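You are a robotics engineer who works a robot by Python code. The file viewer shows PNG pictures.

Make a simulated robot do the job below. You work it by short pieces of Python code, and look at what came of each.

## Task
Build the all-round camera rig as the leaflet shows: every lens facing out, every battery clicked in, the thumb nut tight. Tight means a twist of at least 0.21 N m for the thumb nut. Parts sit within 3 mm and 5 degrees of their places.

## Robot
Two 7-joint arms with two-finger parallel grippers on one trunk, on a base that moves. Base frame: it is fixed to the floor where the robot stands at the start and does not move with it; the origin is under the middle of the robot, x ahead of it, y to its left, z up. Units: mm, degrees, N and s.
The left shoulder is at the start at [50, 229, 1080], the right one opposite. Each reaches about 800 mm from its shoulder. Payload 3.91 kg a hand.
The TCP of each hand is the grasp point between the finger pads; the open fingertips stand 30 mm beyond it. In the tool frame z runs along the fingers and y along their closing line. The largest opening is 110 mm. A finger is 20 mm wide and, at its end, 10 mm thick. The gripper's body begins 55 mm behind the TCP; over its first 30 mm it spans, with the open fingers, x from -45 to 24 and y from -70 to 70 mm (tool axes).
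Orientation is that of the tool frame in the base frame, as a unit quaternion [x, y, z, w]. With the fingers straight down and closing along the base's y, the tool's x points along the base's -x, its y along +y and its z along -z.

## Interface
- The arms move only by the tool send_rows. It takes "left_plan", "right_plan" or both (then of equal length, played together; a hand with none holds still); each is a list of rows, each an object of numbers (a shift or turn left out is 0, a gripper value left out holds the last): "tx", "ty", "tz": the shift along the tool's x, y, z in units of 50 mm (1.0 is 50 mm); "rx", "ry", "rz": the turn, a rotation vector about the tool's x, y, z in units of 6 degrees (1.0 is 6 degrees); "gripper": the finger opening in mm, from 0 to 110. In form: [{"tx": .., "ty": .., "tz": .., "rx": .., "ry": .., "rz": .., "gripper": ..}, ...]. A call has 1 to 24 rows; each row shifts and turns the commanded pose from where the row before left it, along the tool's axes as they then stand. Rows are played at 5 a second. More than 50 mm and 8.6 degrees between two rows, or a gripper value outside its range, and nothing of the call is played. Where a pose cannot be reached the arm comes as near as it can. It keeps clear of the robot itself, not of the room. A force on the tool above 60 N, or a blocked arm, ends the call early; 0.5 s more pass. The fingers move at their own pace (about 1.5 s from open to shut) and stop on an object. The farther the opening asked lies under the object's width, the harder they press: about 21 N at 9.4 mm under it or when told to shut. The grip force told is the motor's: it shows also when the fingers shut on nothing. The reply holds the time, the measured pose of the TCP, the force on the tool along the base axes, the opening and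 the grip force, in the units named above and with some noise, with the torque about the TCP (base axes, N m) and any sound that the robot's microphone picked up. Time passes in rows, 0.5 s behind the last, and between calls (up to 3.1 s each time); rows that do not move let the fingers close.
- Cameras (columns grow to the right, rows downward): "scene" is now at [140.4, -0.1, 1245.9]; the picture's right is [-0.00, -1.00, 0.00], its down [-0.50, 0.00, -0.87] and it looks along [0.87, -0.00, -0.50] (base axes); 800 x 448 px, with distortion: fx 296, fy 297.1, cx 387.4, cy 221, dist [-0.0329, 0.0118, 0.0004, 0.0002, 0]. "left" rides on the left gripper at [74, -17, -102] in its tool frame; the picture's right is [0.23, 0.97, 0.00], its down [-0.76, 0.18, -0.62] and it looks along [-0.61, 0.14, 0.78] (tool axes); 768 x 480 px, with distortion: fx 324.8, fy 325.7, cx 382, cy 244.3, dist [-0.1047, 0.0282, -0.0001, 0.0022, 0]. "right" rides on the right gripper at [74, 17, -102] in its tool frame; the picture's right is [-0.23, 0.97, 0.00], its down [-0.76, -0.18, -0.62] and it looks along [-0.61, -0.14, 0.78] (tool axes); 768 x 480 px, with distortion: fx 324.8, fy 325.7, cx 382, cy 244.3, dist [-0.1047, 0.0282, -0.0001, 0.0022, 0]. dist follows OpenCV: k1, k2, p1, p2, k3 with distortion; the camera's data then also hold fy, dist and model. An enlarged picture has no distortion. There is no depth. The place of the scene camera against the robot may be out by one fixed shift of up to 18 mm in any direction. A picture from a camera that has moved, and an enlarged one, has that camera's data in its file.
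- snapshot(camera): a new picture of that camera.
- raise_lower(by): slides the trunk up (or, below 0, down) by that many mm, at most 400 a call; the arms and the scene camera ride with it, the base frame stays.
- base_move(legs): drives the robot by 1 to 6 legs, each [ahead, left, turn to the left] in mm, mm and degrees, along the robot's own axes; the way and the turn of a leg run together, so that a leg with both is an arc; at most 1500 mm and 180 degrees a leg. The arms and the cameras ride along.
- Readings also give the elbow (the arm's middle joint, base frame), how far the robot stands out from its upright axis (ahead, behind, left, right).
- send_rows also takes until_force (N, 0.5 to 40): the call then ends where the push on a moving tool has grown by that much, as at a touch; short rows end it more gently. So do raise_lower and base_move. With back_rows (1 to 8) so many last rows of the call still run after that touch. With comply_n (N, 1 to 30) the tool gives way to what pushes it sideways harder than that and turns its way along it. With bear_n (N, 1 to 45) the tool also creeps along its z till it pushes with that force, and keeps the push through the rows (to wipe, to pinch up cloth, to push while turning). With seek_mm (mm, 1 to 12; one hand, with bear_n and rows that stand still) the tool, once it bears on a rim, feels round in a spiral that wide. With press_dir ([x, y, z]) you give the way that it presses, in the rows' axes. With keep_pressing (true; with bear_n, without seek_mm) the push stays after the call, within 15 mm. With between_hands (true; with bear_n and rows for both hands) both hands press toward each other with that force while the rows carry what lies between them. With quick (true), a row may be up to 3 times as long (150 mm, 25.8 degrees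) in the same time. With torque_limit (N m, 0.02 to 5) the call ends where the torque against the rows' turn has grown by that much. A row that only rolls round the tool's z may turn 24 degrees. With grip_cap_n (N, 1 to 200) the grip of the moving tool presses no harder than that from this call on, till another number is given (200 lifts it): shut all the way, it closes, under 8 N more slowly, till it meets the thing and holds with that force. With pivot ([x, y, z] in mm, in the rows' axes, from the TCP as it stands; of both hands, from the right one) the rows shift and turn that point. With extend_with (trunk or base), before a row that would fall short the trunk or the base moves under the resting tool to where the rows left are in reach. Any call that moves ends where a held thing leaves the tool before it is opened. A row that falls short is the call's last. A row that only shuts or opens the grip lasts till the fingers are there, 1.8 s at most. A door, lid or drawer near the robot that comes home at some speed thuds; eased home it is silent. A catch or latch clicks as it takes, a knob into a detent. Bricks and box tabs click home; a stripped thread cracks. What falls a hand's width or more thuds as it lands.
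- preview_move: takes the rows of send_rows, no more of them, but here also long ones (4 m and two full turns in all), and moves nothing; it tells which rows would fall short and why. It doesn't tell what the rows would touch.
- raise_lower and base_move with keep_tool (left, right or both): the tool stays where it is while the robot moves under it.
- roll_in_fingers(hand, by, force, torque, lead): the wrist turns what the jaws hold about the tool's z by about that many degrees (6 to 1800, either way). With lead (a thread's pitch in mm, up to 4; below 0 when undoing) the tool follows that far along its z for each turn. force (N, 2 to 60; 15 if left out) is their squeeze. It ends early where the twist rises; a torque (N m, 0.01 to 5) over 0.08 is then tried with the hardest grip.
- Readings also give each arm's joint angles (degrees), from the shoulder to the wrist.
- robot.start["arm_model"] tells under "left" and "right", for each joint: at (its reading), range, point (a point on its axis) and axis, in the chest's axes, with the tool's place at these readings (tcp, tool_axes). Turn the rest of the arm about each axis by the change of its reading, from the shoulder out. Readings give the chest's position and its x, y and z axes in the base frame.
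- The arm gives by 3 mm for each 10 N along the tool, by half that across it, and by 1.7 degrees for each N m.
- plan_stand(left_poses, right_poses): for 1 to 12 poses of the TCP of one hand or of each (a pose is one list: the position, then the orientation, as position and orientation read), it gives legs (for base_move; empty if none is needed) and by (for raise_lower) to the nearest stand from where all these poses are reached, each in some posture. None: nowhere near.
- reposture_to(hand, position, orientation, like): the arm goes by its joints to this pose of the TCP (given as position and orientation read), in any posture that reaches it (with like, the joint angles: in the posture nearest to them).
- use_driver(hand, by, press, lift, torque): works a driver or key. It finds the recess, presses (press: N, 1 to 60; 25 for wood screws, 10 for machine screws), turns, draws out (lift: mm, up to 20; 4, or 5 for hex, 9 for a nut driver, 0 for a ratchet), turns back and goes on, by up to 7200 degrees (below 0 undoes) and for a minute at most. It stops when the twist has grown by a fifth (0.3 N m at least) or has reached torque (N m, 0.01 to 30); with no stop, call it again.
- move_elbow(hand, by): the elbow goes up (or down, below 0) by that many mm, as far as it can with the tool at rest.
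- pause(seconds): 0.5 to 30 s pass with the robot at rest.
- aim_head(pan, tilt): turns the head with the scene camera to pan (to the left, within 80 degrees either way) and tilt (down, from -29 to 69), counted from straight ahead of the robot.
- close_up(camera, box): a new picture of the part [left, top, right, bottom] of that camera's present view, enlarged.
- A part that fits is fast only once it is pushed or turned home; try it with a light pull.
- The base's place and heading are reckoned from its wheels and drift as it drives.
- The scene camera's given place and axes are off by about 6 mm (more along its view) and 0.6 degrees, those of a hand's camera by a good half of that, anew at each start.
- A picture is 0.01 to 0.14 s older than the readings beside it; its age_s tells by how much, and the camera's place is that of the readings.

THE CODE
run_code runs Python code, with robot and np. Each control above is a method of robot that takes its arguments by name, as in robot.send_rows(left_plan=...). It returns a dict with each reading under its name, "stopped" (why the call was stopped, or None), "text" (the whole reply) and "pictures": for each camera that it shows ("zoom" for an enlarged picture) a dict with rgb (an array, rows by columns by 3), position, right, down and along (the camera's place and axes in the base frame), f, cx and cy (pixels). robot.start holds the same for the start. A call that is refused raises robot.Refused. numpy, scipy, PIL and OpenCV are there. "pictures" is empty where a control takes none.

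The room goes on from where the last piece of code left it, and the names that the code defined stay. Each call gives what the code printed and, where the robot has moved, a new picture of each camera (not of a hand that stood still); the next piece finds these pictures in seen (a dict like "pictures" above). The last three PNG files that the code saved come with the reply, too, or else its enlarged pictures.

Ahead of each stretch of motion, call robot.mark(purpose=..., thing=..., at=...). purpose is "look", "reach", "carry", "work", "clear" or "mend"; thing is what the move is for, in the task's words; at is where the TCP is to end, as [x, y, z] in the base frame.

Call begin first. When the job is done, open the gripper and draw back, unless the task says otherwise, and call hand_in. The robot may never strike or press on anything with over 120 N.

Request:
begin()

```text
The code runs in /workdir/runs/start0.
t: 0.0
left_position: [394.8, 133.8, 1071.2]
left_orientation: [0.0, 1.0, 0.0, 0.0]
left_wrist_force: [0.3, 0.8, 0.1]
left_ft_torque: [0.0, 0.0, 0.04]
left_opening: 110.1
left_finger_force: 0.2
left_joint angles: [98.5, 34.7, -66.2, 105.7, 105.8, -115.2, 76.1]
left_elbow: [308.4, 391.1, 1125.1]
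right_position: [313.7, -159.8, 1106.0]
right_orientation: [0.0, 1.0, 0.0, 0.001]
right_wrist_force: [-0.4, 0.3, 0.4]
right_ft_torque: [-0.01, -0.02, 0.02]
right_opening: 109.8
right_finger_force: 0.0
right_joint angles: [106.8, 42.5, -63.8, 118.3, -58.7, 115.2, -94.1]
right_elbow: [276.4, -424.2, 1156.0]
trunk travel left (down, up): [-300.0, 203.0]
robot x, y, heading: [5.2, -2.0, -0.3]
stands out: [440.0, 295.0, 458.0, 494.0]
chest position: [-0.1, -0.7, 1080.5]
chest axes: [[1.0, 0.0, 0.0], [0.0, 1.0, 0.0], [0.0, 0.0, 1.0]]
head pan, tilt: [0.0, 30.1]
at 0 s; pictures: scene, right, left
```

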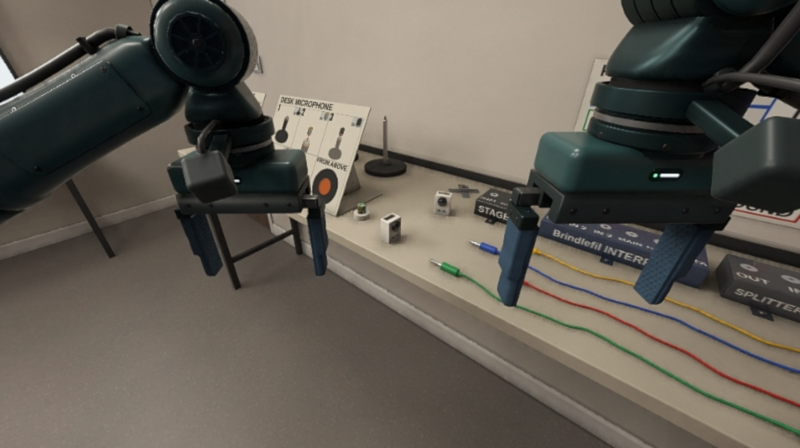

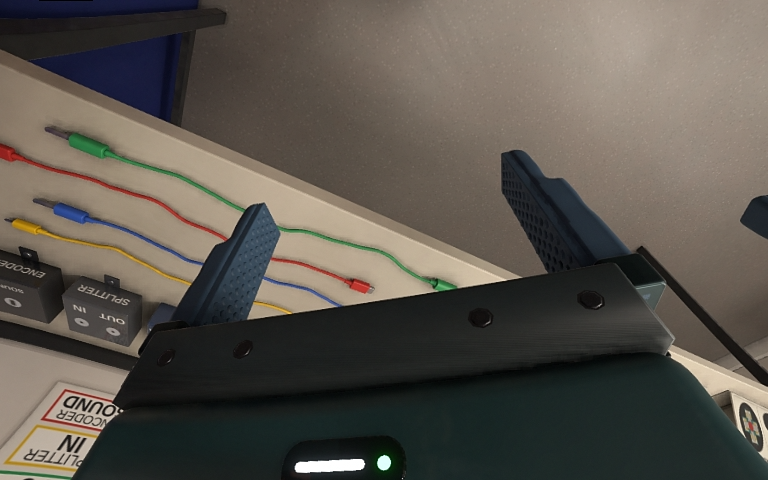

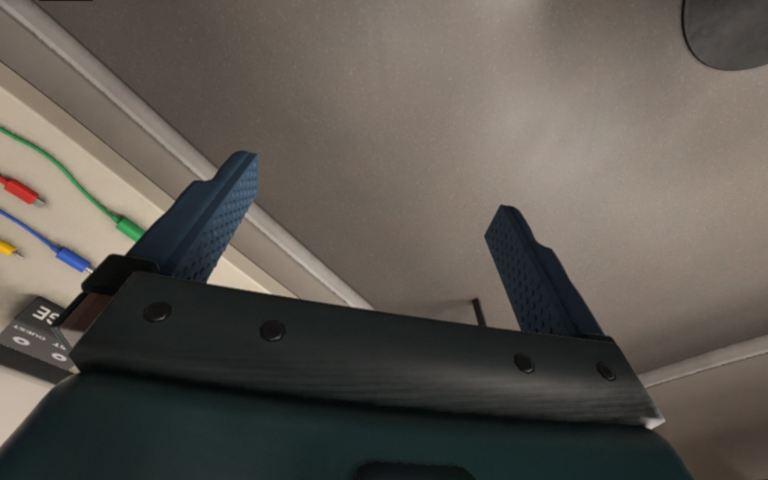

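```python
print(robot.start.keys())
for k,v in robot.start.items():
    if k not in('pictures','text'): print(k,v)
p=robot.start['pictures']['scene']
print({k:v for k,v in p.items() if k!='rgb'})
r=robot.close_up(camera='scene',box=[240,70,480,260])
r=robot.close_up(camera='scene',box=[340,160,500,260])
print(r['text'])
```

```text
dict_keys(['stopped', 'text', 't', 'left_position', 'left_orientation', 'left_wrist_force', 'left_ft_torque', 'left_opening', 'left_finger_force', 'left_joint angles', 'left_elbow', 'right_position', 'right_orientation', 'right_wrist_force', 'right_ft_torque', 'right_opening', 'right_finger_force', 'right_joint angles', 'right_elbow', 'trunk travel left (down, up)', 'robot x, y, heading', 'stands out', 'chest position', 'chest axes', 'head pan, tilt', 'pictures', 'arm_model'])
stopped None
t 0.0
left_position [394.8, 133.8, 1071.2]
left_orientation [0.0, 1.0, 0.0, 0.0]
left_wrist_force [0.3, 0.8, 0.1]
left_ft_torque [0.0, 0.0, 0.04]
left_opening 110.1
left_finger_force 0.2
left_joint angles [98.5, 34.7, -66.2, 105.7, 105.8, -115.2, 76.1]
left_elbow [308.4, 391.1, 1125.1]
right_position [313.7, -159.8, 1106.0]
right_orientation [0.0, 1.0, 0.0, 0.001]
right_wrist_force [-0.4, 0.3, 0.4]
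right_ft_torque [-0.01, -0.02, 0.02]
right_opening 109.8
right_finger_force 0.0
right_joint angles [106.8, 42.5, -63.8, 118.3, -58.7, 115.2, -94.1]
right_elbow [276.4, -424.2, 1156.0]
trunk travel left (down, up) [-300.0, 203.0]
robot x, y, heading [5.2, -2.0, -0.3]
stands out [440.0, 295.0, 458.0, 494.0]
chest position [-0.1, -0.7, 1080.5]
chest axes [[1.0, 0.0, 0.0], [0.0, 1.0, 0.0], [0.0, 0.0, 1.0]]
head pan, tilt [0.0, 30.1]
arm_model {'left': {'at': [98.51, 34.69, -66.19, 105.74, 105.82, -115.17, 76.14], 'range': [[-66.0, 170.0], [-23.0, 147.0], [-147.0, 147.0], [2.0, 144.0], [-164.0, 164.0], [-115.0, 115.0], [-172.0, 172.0]], 'point': [[50.0, 164.6, 0.0], [50.0, 229.0, 0.0], [125.6, 281.9, 11.3], [311.2, 390.4, 47.3], [350.2, 312.9, 93.0], [394.6, 133.7, 179.8], [394.6, 133.7, 124.8]], 'axis': [[0.0, -1.0, 0.0], [-0.148, 0.0, 0.989], [-0.8132, -0.5691, -0.1217], [0.3627, -0.332, -0.8708], [-0.2175, 0.8784, -0.4255], [-0.9707, -0.2402, 0.0003], [0.0003, 0.0003, 1.0]], 'slides': [False, False, False, False, False, False, False], 'tcp': [394.5, 133.7, -10.2], 'tool_axes': [[-1.0, -0.0007, 0.0003], [-0.0007, 1.0, -0.0003], [-0.0003, -0.0003, -1.0]]}, 'right': {'at': [106.82, 42.52, -63.85, 118.27, -58.65, 115.16, -94.12], 'range': [[-66.0, 170.0], [-23.0, 147.0], [-147.0, 147.0], [2.0, 144.0], [-164.0, 164.0], [-115.0, 115.0], [-172.0, 172.0]], 'point': [[50.0, -164.6, 0.0], [50.0, -229.0, 0.0], [115.6, -291.9, 19.8], [277.8, -425.3, 78.1], [300.7, -344.2, 128.3], [314.0, -160.1, 215.0], [314.0, -160.1, 160.0]], 'axis': [[0.0, -1.0, 0.0], [0.2894, 0.0, -0.9572], [0.7055, -0.6758, 0.2133], [-0.5449, -0.3249, 0.773], [0.0649, 0.9028, 0.4252], [-0.9974, 0.0717, 0.0], [0.0, 0.0, -1.0]], 'slides': [False, False, False, False, False, False, False], 'tcp': [314.0, -160.1, 25.0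], 'tool_axes': [[-1.0, -0.0001, 0.0], [-0.0001, 1.0, 0.0], [0.0, 0.0, -1.0]]}}
{'position': array([ 1.4040e+02, -1.0000e-01,  1.2459e+03]), 'right': array([-6.e-04, -1.e+00,  0.e+00]), 'down': array([-5.015e-01,  3.000e-04, -8.652e-01]), 'along': array([ 8.652e-01, -5.000e-04, -5.015e-01]), 'f': 296.0, 'cx': 387.4, 'cy': 221.0, 'fy': 297.1, 'dist': array([-0.0329,  0.0118,  0.0004,  0.0002,  0.    ]), 'model': 'radial', 'age_s': 0.015}
4.47 times; it has an f, cx and cy of its own
at 0 s; pictures: 002_zoom.png, 003_zoom.png
```

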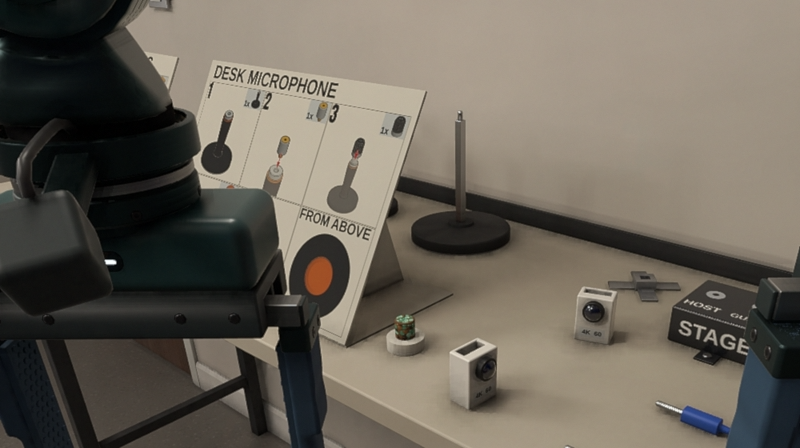

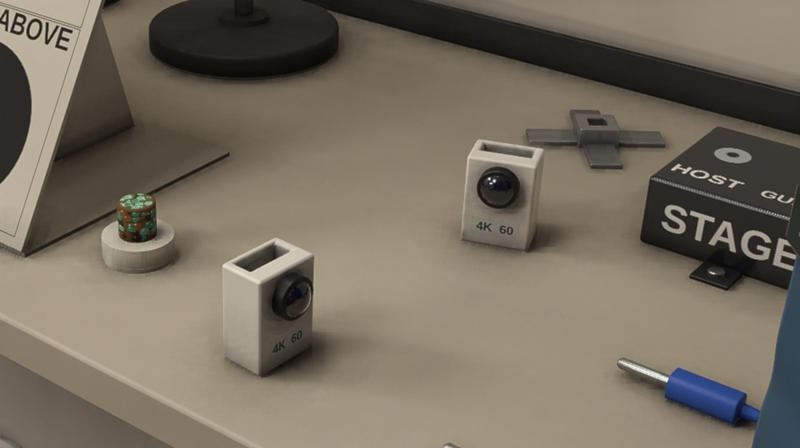

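```python
r=robot.close_up(camera='scene',box=[150,70,330,230])
r=robot.close_up(camera='scene',box=[460,20,800,330])
r=robot.close_up(camera='right',box=[600,300,768,480])
```

```text
at 0 s; pictures: 004_zoom.png, 005_zoom.png, 006_zoom.png
```

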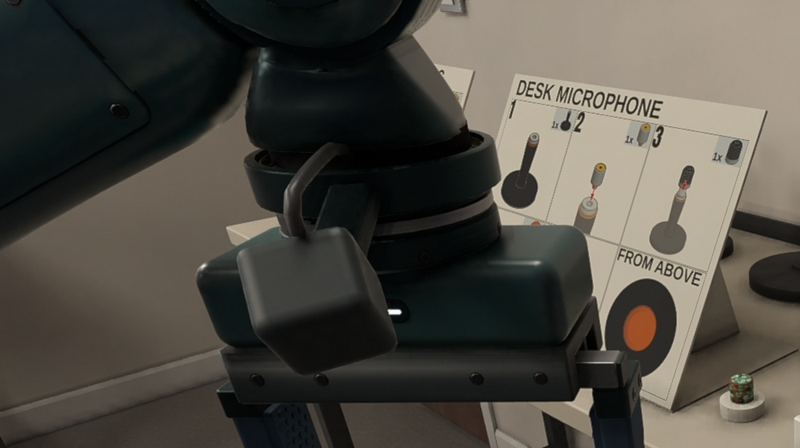

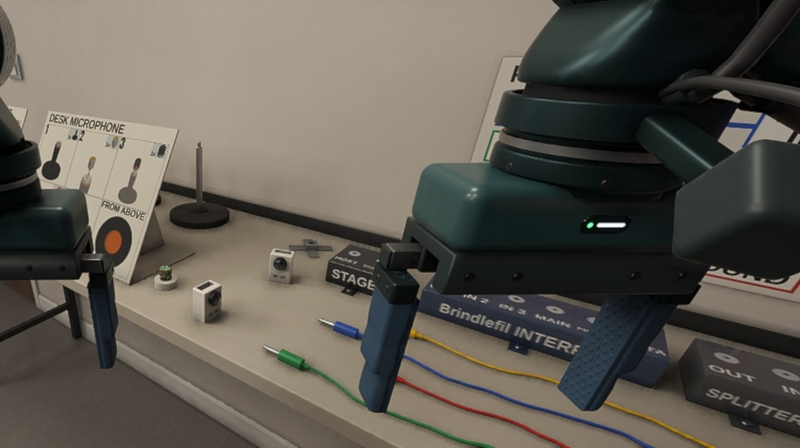

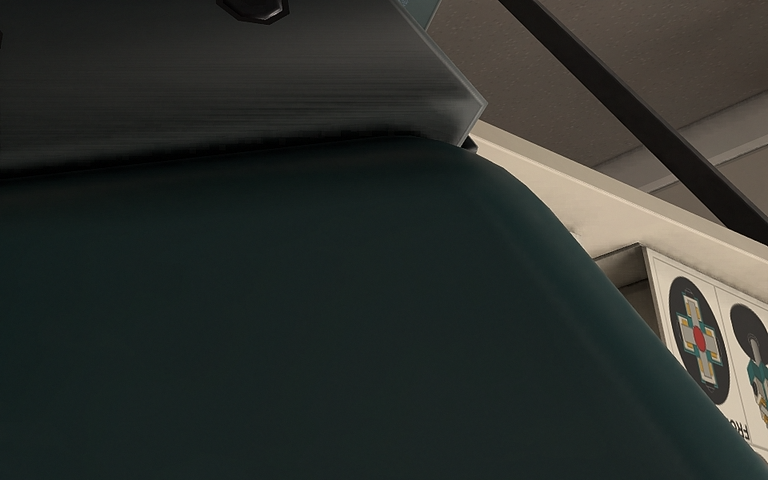

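```python
import cv2
from PIL import Image
from scipy.spatial.transform import Rotation as Rot
np.set_printoptions(precision=1,suppress=True)
def ray(p,u,v):
    fx=p['f'];fy=p.get('fy',fx)
    K=np.array([[fx,0,p['cx']],[0,fy,p['cy']],[0,0,1.]])
    d=p.get('dist',None)
    if d is None: x=(u-p['cx'])/fx;y=(v-p['cy'])/fy
    else:
        x,y=cv2.undistortPointsIter(np.array([[[u,v]]],float),K,np.array(d,float),None,None,(3,100,1e-10))[0,0]
    w=x*np.array(p['right'])+y*np.array(p['down'])+np.array(p['along'])
    return np.array(p['position'],float),w/np.linalg.norm(w)
def proj(p,X):
    X=np.atleast_2d(np.array(X,float))-np.array(p['position'])
    c=np.stack([X@p['right'],X@p['down'],X@p['along']],1)
    fx=p['f'];fy=p.get('fy',fx)
    K=np.array([[fx,0,p['cx']],[0,fy,p['cy']],[0,0,1.]])
    d=p.get('dist',np.zeros(5))
    return cv2.projectPoints(c,np.zeros(3),np.zeros(3),K,np.array(d,float))[0][:,0]
def atz(p,u,v,z):
    o,w=ray(p,u,v);return o+w*(z-o[2])/w[2]
def tri(obs):
    A=np.zeros((3,3));b=np.zeros(3);rs=[]
    for p,u,v in obs:
        o,w=ray(p,u,v);M=np.eye(3)-np.outer(w,w);A+=M;b+=M@o;rs.append((o,M))
    X=np.linalg.solve(A,b)
    return X,[round(float(np.linalg.norm(M@(X-o))),1) for o,M in rs]
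P0=robot.start['pictures']
S=P0['scene'];L=P0['left'];R=P0['right']
print('green plug',tri([(S,449,269),(L,131,229),(R,443,285)]))
print('blue plug',tri([(S,488,248),(L,72,259)]))
for z in (700,750,800,850):
    print(z,[atz(S,u,v,z) for u,v in [(330,235),(740,447),(391,242),(385,170),(179,152),(443,214)]])
```

```text
green plug (array([ 601.5, -129.6,  867.4]), [6.3, 2.7, 4.4])
blue plug (array([ 659.2, -216.4,  880.3]), [1.6, 1.6])
700 [array([987.6, 194.9, 700. ]), array([ 363. , -565.2,  700. ]), array([945.4, -12.4, 700. ]), array([1612.5,   11.6,  700. ]), array([1947.7, 1312.3,  700. ]), array([1135.5, -214.1,  700. ])]
750 [array([910., 177., 750.]), array([ 342.6, -513.4,  750. ]), array([871.7, -11.2, 750. ]), array([1477.7,   10.5,  750. ]), array([1782.1, 1192.1,  750. ]), array([1044.3, -194.5,  750. ])]
800 [array([832.4, 159.2, 800. ]), array([ 322.2, -461.7,  800. ]), array([798. , -10.1, 800. ]), array([1342.8,    9.5,  800. ]), array([1616.6, 1071.9,  800. ]), array([ 953.2, -174.9,  800. ])]
850 [array([754.8, 141.3, 850. ]), array([ 301.8, -409.9,  850. ]), array([724.2,  -9. , 850. ]), array([1208. ,    8.4,  850. ]), array([1451.1,  951.7,  850. ]), array([ 862.1, -155.3,  850. ])]
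at 0 s; pictures: none, as the robot has not moved
```

```python
th=np.radians(-39.4);n=np.array([np.cos(th),np.sin(th),0]);s=np.array([-np.sin(th),np.cos(th),0])
def sd(X): return np.array([X@n,X@s,X[2]])
for nm,p,u,v,z in [('stand foot',S,112,257,0),('table leg',S,237,288,0),('table leg2',S,300,254,0),('disc',L,730,69,0),('disc',L,683,20,0),('disc r',R,395,5,0),('leg L',L,476,300,0),('blue chair',R,222,15,0),('chair2',R,640,248,0),('edge',R,0,50,865),('edge',R,510,275,865),('edge',L,0,55,865),('edge',S,330,235,865),('edge',S,740,447,865),('counter end',S,179,152,865),('wall',S,440,170,865),('wall',S,790,262,865)]:
    X=atz(p,u,v,z);print(nm,X,sd(X))
r=robot.close_up(camera='scene',box=[0,0,400,300])
```

```text
stand foot [1787.2 1945.2    0. ] [ 146.3 2637.5    0. ]
table leg [1481.1  914.2    0. ] [ 564.2 1646.5    0. ]
table leg2 [1827.3  616.3    0. ] [1020.9 1636.1    0. ]
disc [ 205.  1319.2    0. ] [-678.9 1149.5    0. ]
disc [ 131.  1047.7    0. ] [-563.8  892.7    0. ]
disc r [ 264.2 -109.2    0. ] [273.4  83.3   0. ]
leg L [1484.6  911.1    0. ] [ 568.8 1646.3    0. ]
blue chair [ 151.3 -648.9    0. ] [ 528.8 -405.4    0. ]
chair2 [1497.5  905.2    0. ] [ 582.6 1650.     0. ]
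edge [ 182.9 -515.1  865. ] [ 468.3 -281.9  865. ]
edge [603.9 -34.  865. ] [488.2 357.1 865. ]
edge [ 427.4 -206.1  865. ] [461.1 112.1 865. ]
edge [731.6 135.9 865. ] [479.  569.4 865. ]
edge [ 295.7 -394.4  865. ] [ 478.8 -117.1  865. ]
counter end [1401.4  915.6  865. ] [ 501.8 1597.   865. ]
wall [1168. -193.  865.] [1025.   592.2  865. ]
wall [ 626.4 -848.3  865. ] [1022.5 -257.9  865. ]
at 0 s; pictures: 007_zoom.png
```

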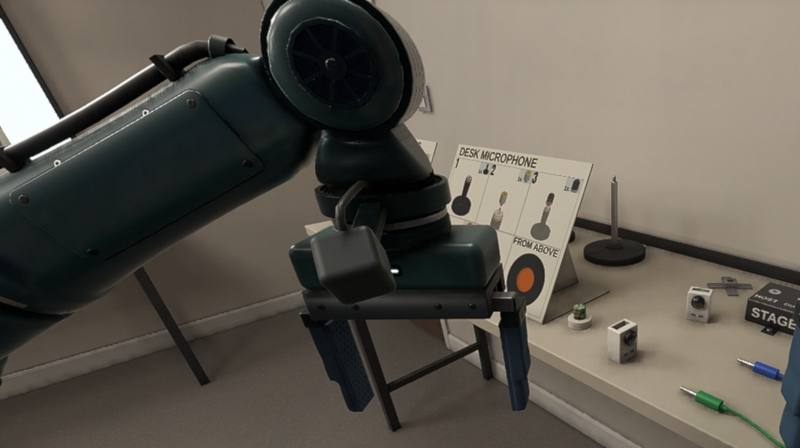

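```python
for nm,p,u,v,z in [('rig leaflet corner',R,728,392,865),('mic leaflet corner',S,334,216,865),('pole',S,385,168,865),('cam1',S,391,240,865),('cam2',S,443,214,865),('cross',S,463,191,865),('nut?',S,361,217,865)]:
    X=atz(p,u,v,z);print(nm,X,sd(X))
```

```text
rig leaflet corner [1147.1  513.2  865. ] [ 560.7 1124.6  865. ]
mic leaflet corner [823.9 140.8 865. ] [547.3 631.8 865. ]
pole [1188.6    8.2  865. ] [913.2 760.8 865. ]
cam1 [710.3  -8.7 865. ] [554.4 444.1 865. ]
cam2 [ 834.7 -149.4  865. ] [739.8 414.4 865. ]
cross [ 983.2 -236.2  865. ] [909.7 441.6 865. ]
nut? [818.5  68.9 865. ] [588.7 572.7 865. ]
at 0 s; pictures: none, as the robot has not moved
```

```python
from scipy.spatial.transform import Slerp
ST={'r':robot.start}
def upd(r):
    if 'left_position' in r: ST['r']=r
    return r
def pose(h):
    r=ST['r'];return np.array(r[h+'_position'],float),Rot.from_quat(r[h+'_orientation'])
def rows_from(p0,R0,poses,grips=None):
    rows=[];p,Rr=p0,R0
    for i,(q,Q) in enumerate(poses):
        t=Rr.inv().apply(q-p)/50;rv=np.degrees((Rr.inv()*Q).as_rotvec())/6
        row=dict(tx=float(t[0]),ty=float(t[1]),tz=float(t[2]),rx=float(rv[0]),ry=float(rv[1]),rz=float(rv[2]))
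        if grips is not None and grips[i] is not None: row['gripper']=float(grips[i])
        rows.append(row);p,Rr=q,Q
    return rows
def line(p0,R0,p1,R1,n=None,step=40,astep=7.5,ease=True):
    p1=np.array(p1,float)
    D=np.linalg.norm(p1-p0);A=np.degrees((R0.inv()*R1).magnitude())
    if n is None: n=max(1,int(np.ceil(max(D/step,A/astep))))
    sl=Slerp([0,1],Rot.concatenate([R0,R1]))
    ts=np.arange(1,n+1)/n
    return [(p0+(p1-p0)*t,sl(t)) for t in ts]
def brief(r):
    out=[]
    for k in ('t','stopped','left_position','left_orientation','left_wrist_force','left_ft_torque','left_opening','left_finger_force','right_position','right_orientation','right_wrist_force','right_ft_torque','right_opening','right_finger_force'):
        if k in r: out.append(f'{k}: {r[k]}')
    print('\n'.join(out))
pl,Rl=pose('left');pr,Rr=pose('right')
lp=rows_from(pl,Rl,line(pl,Rl,[300,350,1085],Rl,n=7));rp=rows_from(pr,Rr,line(pr,Rr,[290,-350,1095],Rr,n=7))
print(robot.preview_move(left_plan=lp,right_plan=rp)['text'])
```

```text
every row is in reach
at 0 s; pictures: scene
```

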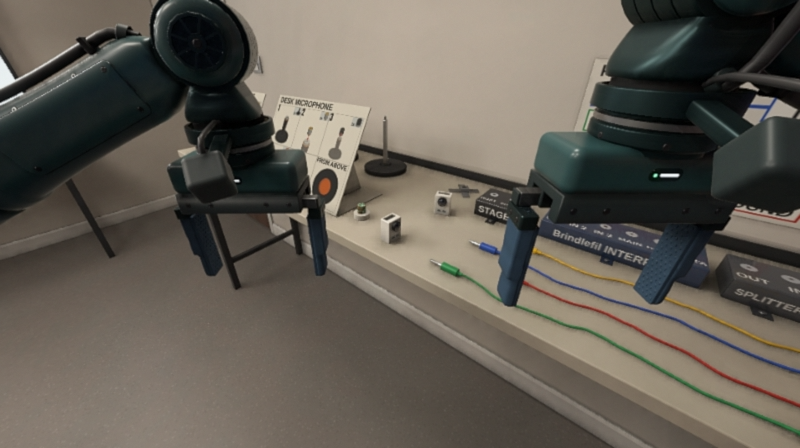

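```python
robot.mark(purpose='look',thing='leaflet and rig parts',at=[300,350,1085])
r=upd(robot.send_rows(left_plan=lp,right_plan=rp));print(r['text'])
```

```text
t: 2.0
left_position: [299.9, 348.9, 1084.4]
left_orientation: [0.0, 1.0, -0.001, 0.0]
left_wrist_force: [0.0, 0.1, 0.5]
left_ft_torque: [0.02, -0.01, -0.02]
left_opening: 110.1
left_finger_force: 0.1
left_joint angles: [142.5, 79.2, -105.9, 120.3, 117.9, -115.2, 46.1]
left_elbow: [101.6, 531.1, 1138.1]
right_position: [289.5, -350.3, 1092.9]
right_orientation: [0.0, 1.0, 0.003, 0.001]
right_wrist_force: [0.4, 0.4, -0.3]
right_ft_torque: [0.02, 0.02, 0.05]
right_opening: 109.8
right_finger_force: 0.0
right_joint angles: [156.1, 79.1, -118.2, 120.6, -59.7, 115.2, -134.6]
right_elbow: [89.4, -530.6, 1144.4]
left joints allow a turn about the tool's z of: [210.0, -120.0]
right joints allow a turn about the tool's z of: [300.0, -30.0]
trunk travel left (down, up): [-300.0, 203.0]
robot x, y, heading: [5.2, -2.0, -0.3]
stands out: [348.0, 295.0, 594.0, 596.0]
chest position: [0.1, -0.7, 1080.6]
chest axes: [[1.0, 0.0, -0.0002], [0.0, 1.0, 0.0], [0.0002, 0.0, 1.0]]
head pan, tilt: [0.0, 30.1]
at 2 s; pictures: scene, right, left
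```

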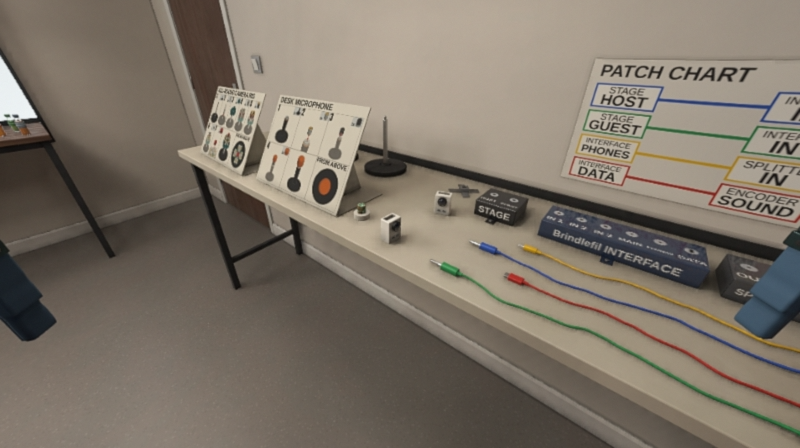

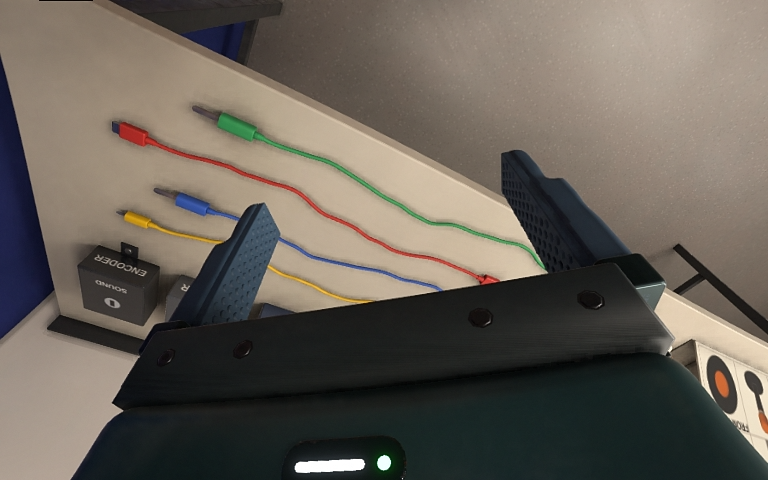

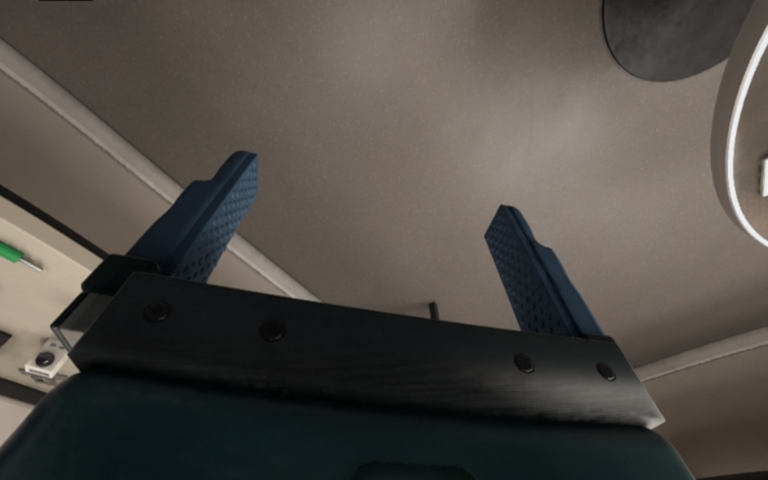

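```python
S1=seen['scene'];L1=seen['left'];R1=seen['right']
r=robot.close_up(camera='scene',box=[180,75,300,185])
r=robot.close_up(camera='scene',box=[330,100,490,260])
r=robot.close_up(camera='left',box=[500,0,768,280])
```

```text
at 2 s; pictures: 012_zoom.png, 013_zoom.png, 014_zoom.png
```

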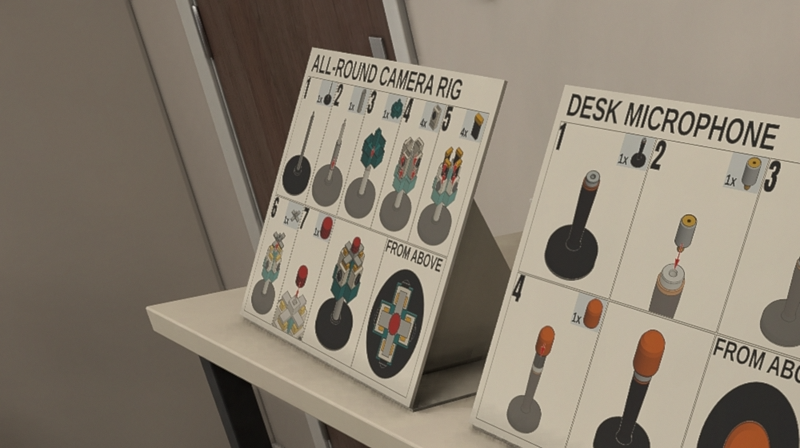

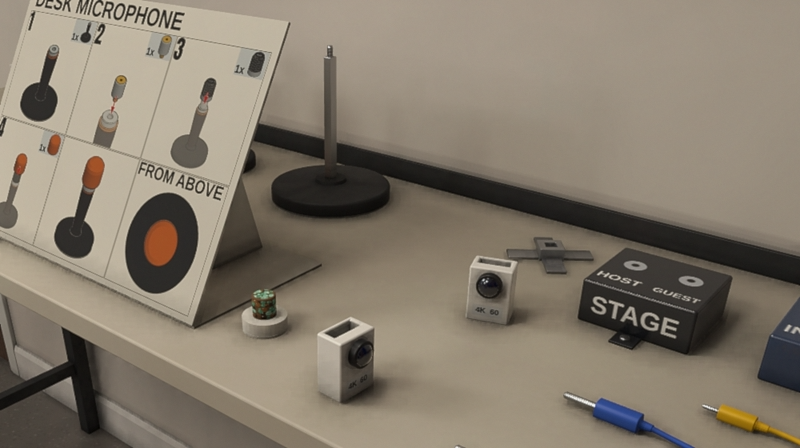

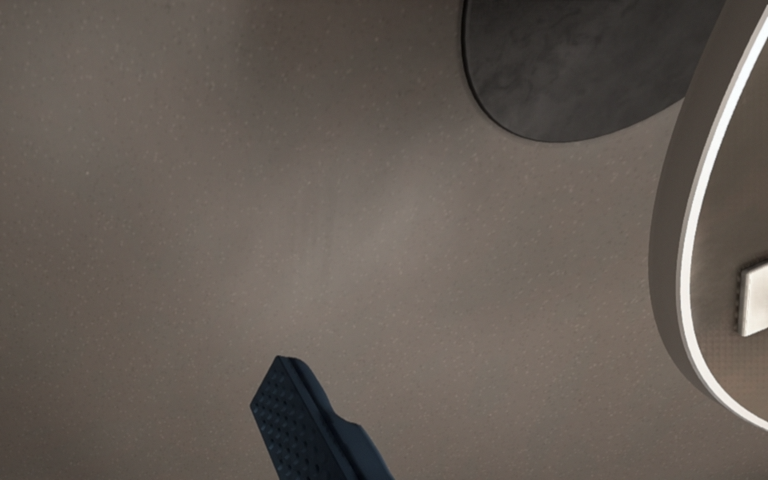

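```python
robot.mark(purpose='look',thing='rig parts on the other tables',at=[300,350,1085])
r=upd(robot.aim_head(pan=70,tilt=30));print(r['text'])
```

```text
t: 3.8
left_position: [300.0, 348.5, 1084.6]
left_orientation: [0.0, 1.0, 0.0, 0.0]
left_wrist_force: [-0.5, 0.0, 0.5]
left_ft_torque: [0.02, 0.0, -0.01]
left_opening: 110.1
left_finger_force: 0.1
left_joint angles: [142.3, 79.1, -105.7, 120.3, 117.9, -115.3, 46.2]
left_elbow: [102.6, 532.2, 1137.9]
right_position: [289.4, -350.0, 1093.2]
right_orientation: [0.0, 1.0, 0.0, 0.0]
right_wrist_force: [0.0, 0.4, -0.6]
right_ft_torque: [0.01, -0.01, 0.04]
right_opening: 109.8
right_finger_force: 0.0
right_joint angles: [155.9, 78.9, -118.0, 120.6, -59.7, 115.2, -134.4]
right_elbow: [89.4, -530.6, 1144.4]
trunk travel left (down, up): [-300.0, 203.0]
robot x, y, heading: [5.2, -2.0, -0.3]
stands out: [348.0, 295.0, 594.0, 596.0]
chest position: [-0.1, -0.7, 1080.7]
chest axes: [[1.0, 0.0, 0.0], [0.0, 1.0, 0.0], [0.0, 0.0, 1.0]]
head pan, tilt: [70.0, 29.9]
at 4 s; pictures: scene
```

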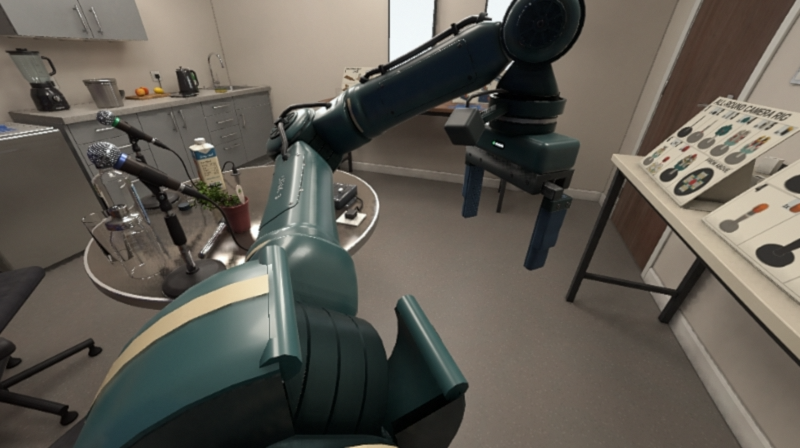

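```python
S2=seen['scene']
r=robot.close_up(camera='scene',box=[70,100,400,310])
r=robot.close_up(camera='scene',box=[320,40,520,150])
print(tri([(S2,350,218),(L1,765,178)]))
for z in (700,750,800):
    pts=np.array([atz(S2,u,v,z) for u,v in [(378,205),(360,245),(350,175),(84,255),(110,295),(160,305),(260,167)]]+[atz(L1,u,v,z) for u,v in [(724,170),(745,70),(767,245)]])
    A=np.c_[2*pts[:,:2],np.ones(len(pts))];c=np.linalg.lstsq(A,(pts[:,:2]**2).sum(1),rcond=None)[0]
    rad=np.sqrt(c[2]+c[0]**2+c[1]**2);print(z,c[:2],sd(np.r_[c[:2],z]),rad,np.linalg.norm(pts[:,:2]-c[:2],axis=1)-rad)
```

```text
(array([ 305. , 1191.3,  616.4]), [15.0, 15.0])
700 [ -91.3 1277.7] [-881.6  929.3  700. ] 514.481923122616 [ -1.1  12.3   1.7  -3.8   2.1   5.1   0.   -6.3 -12.4   2. ]
750 [ -75.3 1170.9] [-801.4  857.   750. ] 468.0454705345513 [ -2.9  10.   -0.7  -2.5   2.7   5.1  -1.3  -4.9 -16.6  10.5]
800 [ -59. 1064.] [-720.9  784.7  800. ] 421.7079462512191 [ -5.2   7.2  -3.3  -1.1   3.2   4.9  -2.5  -3.1 -20.3  18.9]
at 4 s; pictures: 017_zoom.png, 018_zoom.png
```

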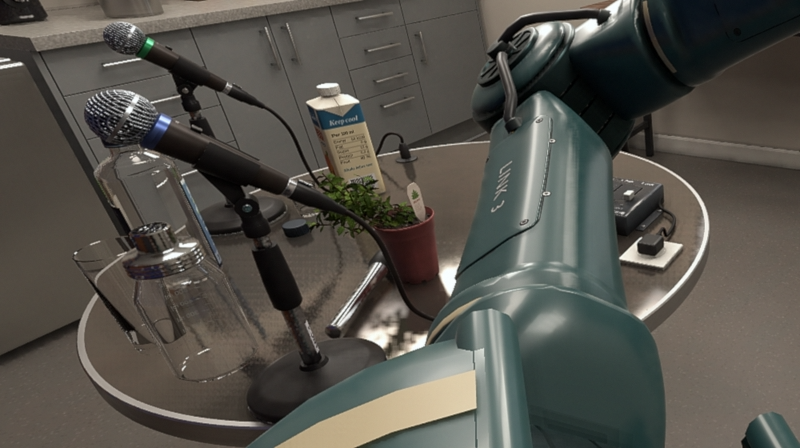

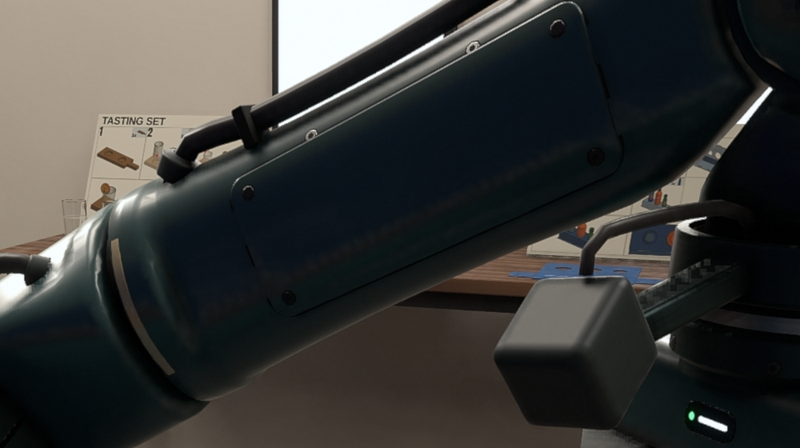

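```python
r=robot.close_up(camera='scene',box=[620,85,800,225])
r=robot.close_up(camera='scene',box=[560,60,800,330])
for nm,p,u,v,z in [('rig L',S1,201,153,865),('rig R',S1,243,175,865),('mic L',S1,256,180,865),('mic R',S1,334,216,865),('rigL',S2,641,165,865),('rigR',S2,681,206,865),('micL',S2,702,220,865)]:
    X=atz(p,u,v,z);print(nm,X,sd(X))
```

```text
rig L [1383.3  806.8  865. ] [ 556.8 1501.5  865. ]
rig R [1121.2  510.4  865. ] [ 542.4 1106.1  865. ]
mic L [1074.4  445.7  865. ] [ 547.3 1026.3  865. ]
mic R [823.7 140.7 865. ] [547.2 631.5 865. ]
rigL [1389.5  801.2  865. ] [ 565.2 1501.   865. ]
rigR [1125.3  518.5  865. ] [ 540.5 1114.9  865. ]
micL [1083.2  446.9  865. ] [ 553.3 1032.8  865. ]
at 4 s; pictures: 019_zoom.png, 020_zoom.png
```

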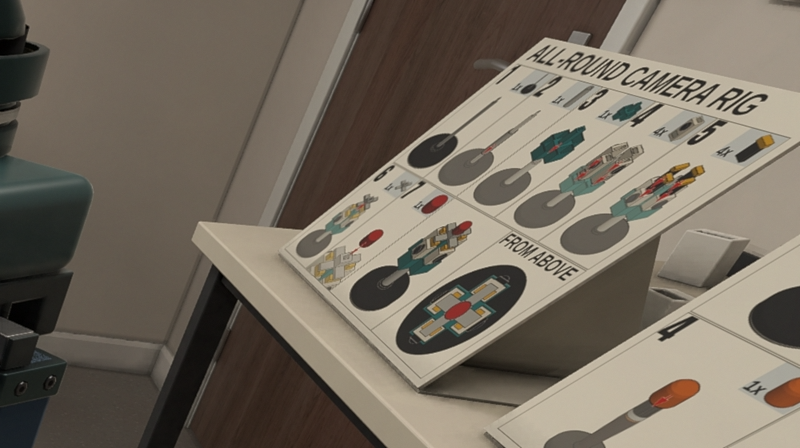

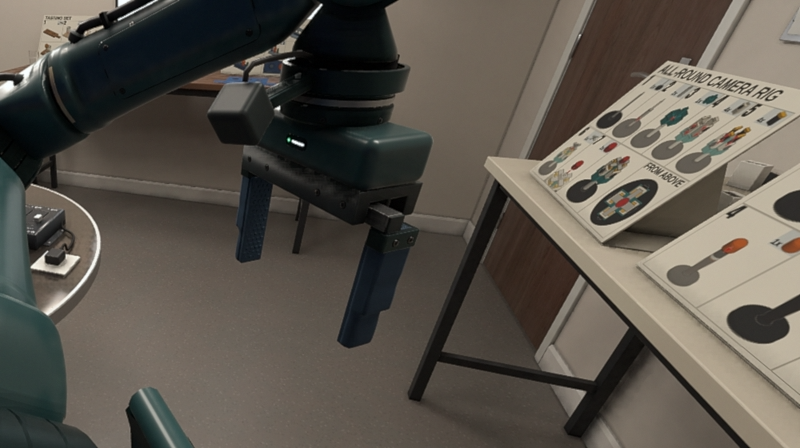

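```python
robot.mark(purpose='look',thing='leaflet and the parts behind it',at=[1150,850,1285])
r=upd(robot.aim_head(pan=0,tilt=48))
r=upd(robot.raise_lower(by=200));print(r['stopped'])
r=upd(robot.base_move(legs=[[150,150,-39.1],[50,860,0]]));print(r['text'])
x,y,h=r['robot x, y, heading'];print(sd(np.array([x,y,0])))
```

```text
None
t: 18.5
left_position: [1255.2, 823.5, 1284.7]
left_orientation: [0.343, 0.939, 0.0, -0.001]
left_wrist_force: [0.5, 0.6, -0.6]
left_ft_torque: [-0.03, -0.01, -0.02]
left_opening: 110.1
left_finger_force: 0.1
left_joint angles: [141.8, 79.2, -105.3, 120.4, 117.8, -115.3, 46.3]
left_elbow: [1219.4, 1089.3, 1337.4]
right_position: [796.1, 294.1, 1294.3]
right_orientation: [0.342, 0.94, 0.0, 0.0]
right_wrist_force: [0.7, -0.2, -0.1]
right_ft_torque: [-0.01, 0.0, 0.04]
right_opening: 109.8
right_finger_force: 0.0
right_joint angles: [155.3, 79.1, -117.4, 120.8, -59.8, 115.3, -134.3]
right_elbow: [529.7, 286.0, 1346.3]
trunk travel left (down, up): [-501.0, 2.0]
robot x, y, heading: [797.2, 750.2, -40.1]
stands out: [348.0, 295.0, 595.0, 595.0]
chest position: [800.9, 749.6, 1279.9]
chest axes: [[0.7649, -0.6441, -0.0001], [0.6441, 0.7649, -0.0008], [0.0006, 0.0005, 1.0]]
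head pan, tilt: [0.1, 48.0]
[ 139.8 1085.7    0. ]
at 19 s; pictures: scene, right, left
```

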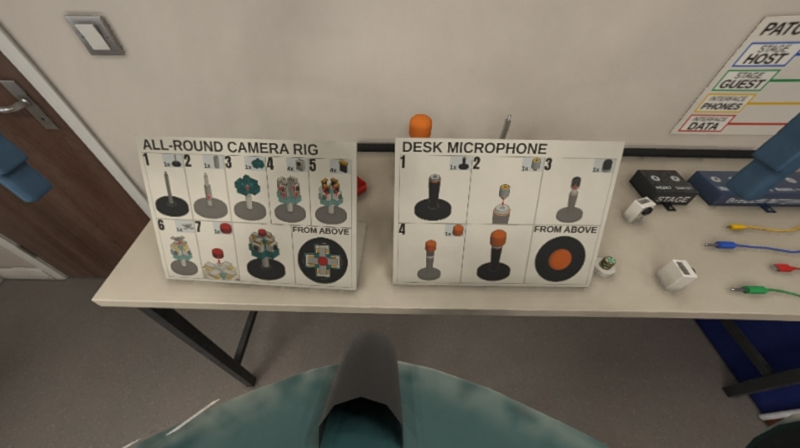

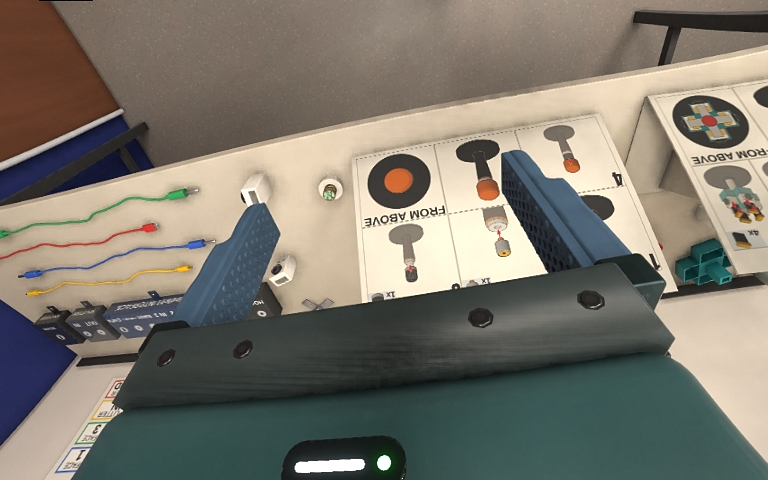

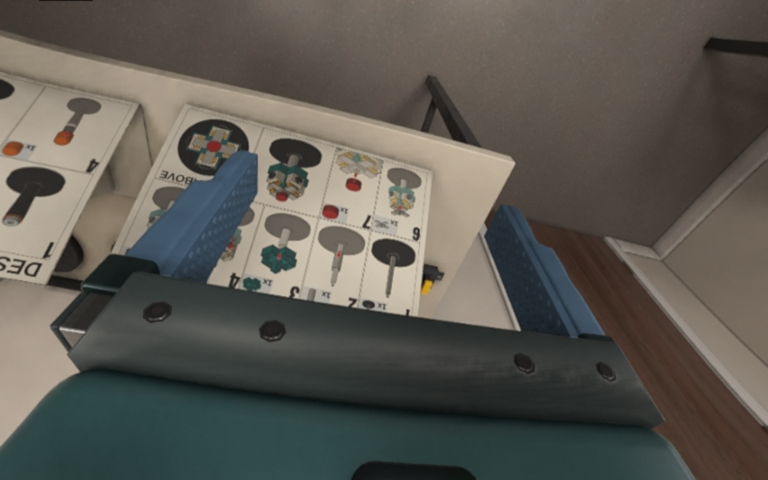

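```python
S3=seen['scene'];L3=seen['left'];R3=seen['right']
r=robot.close_up(camera='scene',box=[135,135,275,225])
r=robot.close_up(camera='scene',box=[240,135,380,225])
r=robot.close_up(camera='scene',box=[150,210,290,295])
```

```text
at 19 s; pictures: 025_zoom.png, 026_zoom.png, 027_zoom.png
```

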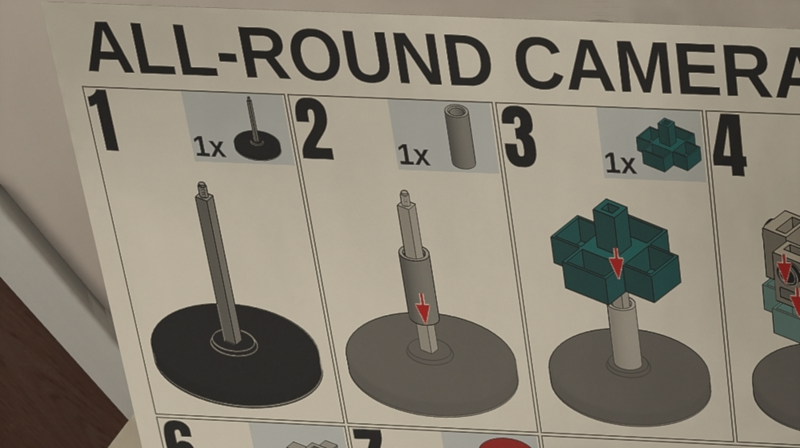

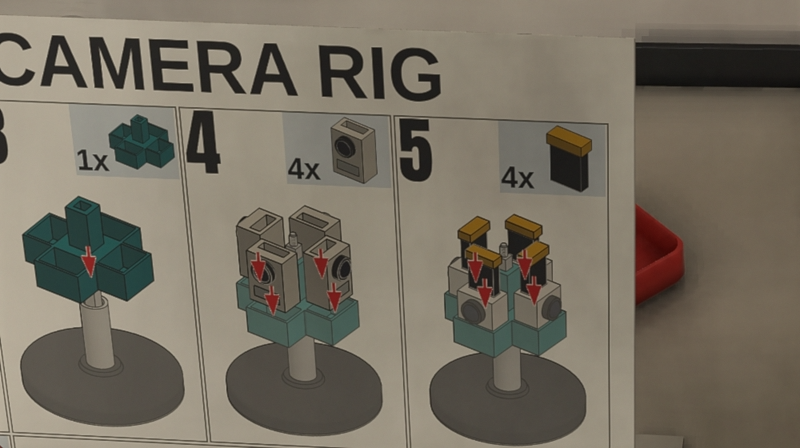

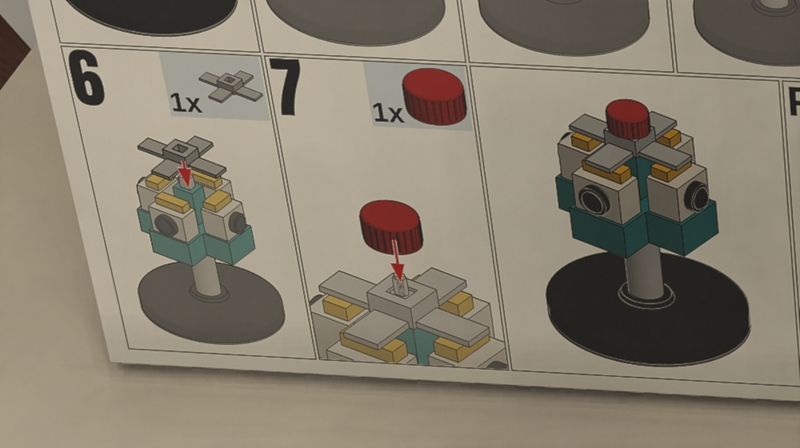

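```python
r=robot.close_up(camera='scene',box=[235,215,365,295])
r=robot.close_up(camera='right',box=[620,170,768,300])
r=robot.close_up(camera='left',box=[370,230,500,320])
```

```text
at 19 s; pictures: 028_zoom.png, 029_zoom.png, 030_zoom.png
```

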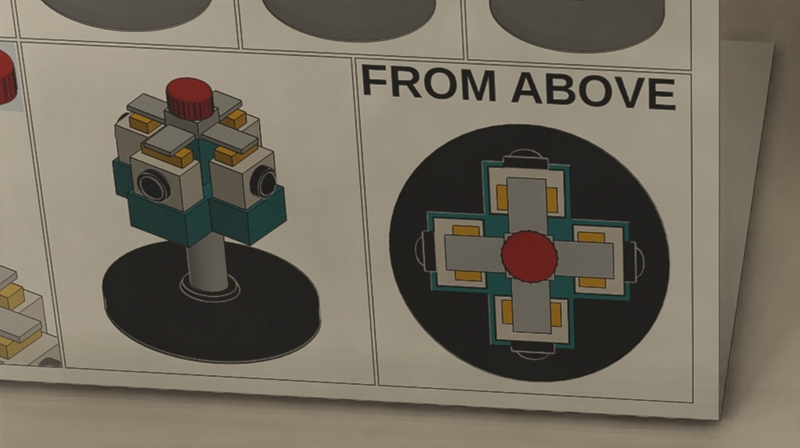

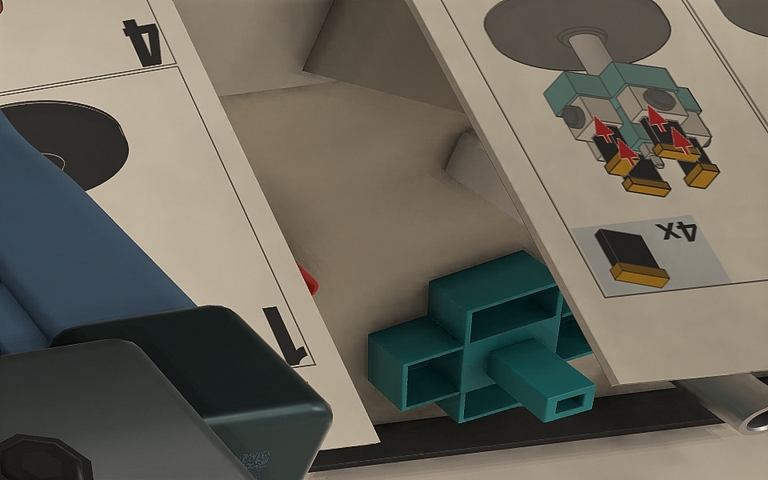

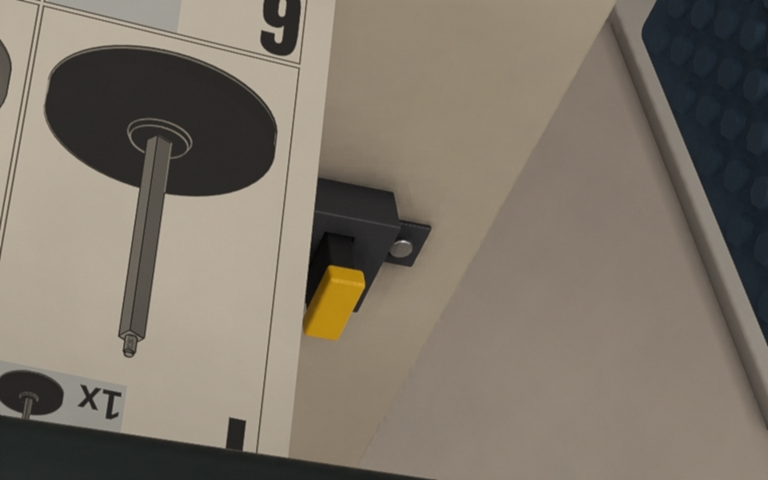

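```python
def show(nm,obs):
    X,e=tri(obs);print(nm,sd(X),e);return X
show('mic BR',[(S3,590,287),(R3,352,157)])
show('mic BL',[(S3,392,285),(R3,598,114),(L3,139,103)])
show('rig BR',[(S3,357,290),(R3,648,96),(L3,187,104)])
show('rig BL',[(S3,165,279),(L3,432,169)])
show('mic TL',[(S3,395,138),(R3,678,290),(L3,47,284)])
show('rig TR',[(S3,357,141),(R3,735,276)])
show('mic TR',[(S3,627,142),(S1,372,107)])
show('rig TL',[(S3,137,138),(S1,219,86)])
show('pole tip',[(S3,509,115),(S1,385,116)])
show('corner',[(S3,92,300),(L3,514,159)])
for nm,p,u,v,z in [('hub',R3,703,262,895),('batt',L3,428,285,910),('red',S3,364,186,870),('edge',S3,400,311,865),('edge',S3,790,315,865),('edge',S3,100,300,865),('wall',S3,375,152,865),('cam1',S3,672,286,865),('cam2',S3,633,220,865)]:
    X=atz(p,u,v,z);print(nm,sd(X))
r=robot.close_up(camera='scene',box=[570,160,720,310])
r=robot.close_up(camera='right',box=[220,150,370,320])
r=robot.close_up(camera='scene',box=[380,90,540,160])
```

```text
mic BR [575.7 642.9 847.4] [4.2, 4.2]
mic BL [ 579.5 1065.2  867.7] [8.2, 5.2, 4.9]
rig BR [ 567.5 1141.9  867.1] [3.9, 2.5, 2.6]
rig BL [ 590.3 1550.5  877.3] [0.7, 0.7]
mic TL [ 730.3 1062.  1123. ] [6.6, 3.7, 4.3]
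rig TR [ 732.5 1136.7 1114.2] [1.1, 1.1]
mic TR [ 723.   645.4 1115.5] [1.1, 1.1]
rig TL [ 721.6 1529.3 1122.3] [7.9, 7.9]
pole tip [ 940.   780.2 1047.4] [3.4, 3.4]
corner [ 544.9 1683.3  870.1] [2.4, 2.4]
hub [ 960.3 1340.8  895. ]
batt [ 826.2 1614.1  910. ]
red [ 886.5 1144.5  870. ]
edge [ 523.6 1058.8  865. ]
edge [505.3 289.9 865. ]
edge [ 549.9 1672.1  865. ]
wall [1053.2 1117.2  865. ]
cam1 [570.3 478.8 865. ]
cam2 [758.3 455.2 865. ]
at 19 s; pictures: 031_zoom.png, 032_zoom.png, 033_zoom.png
```

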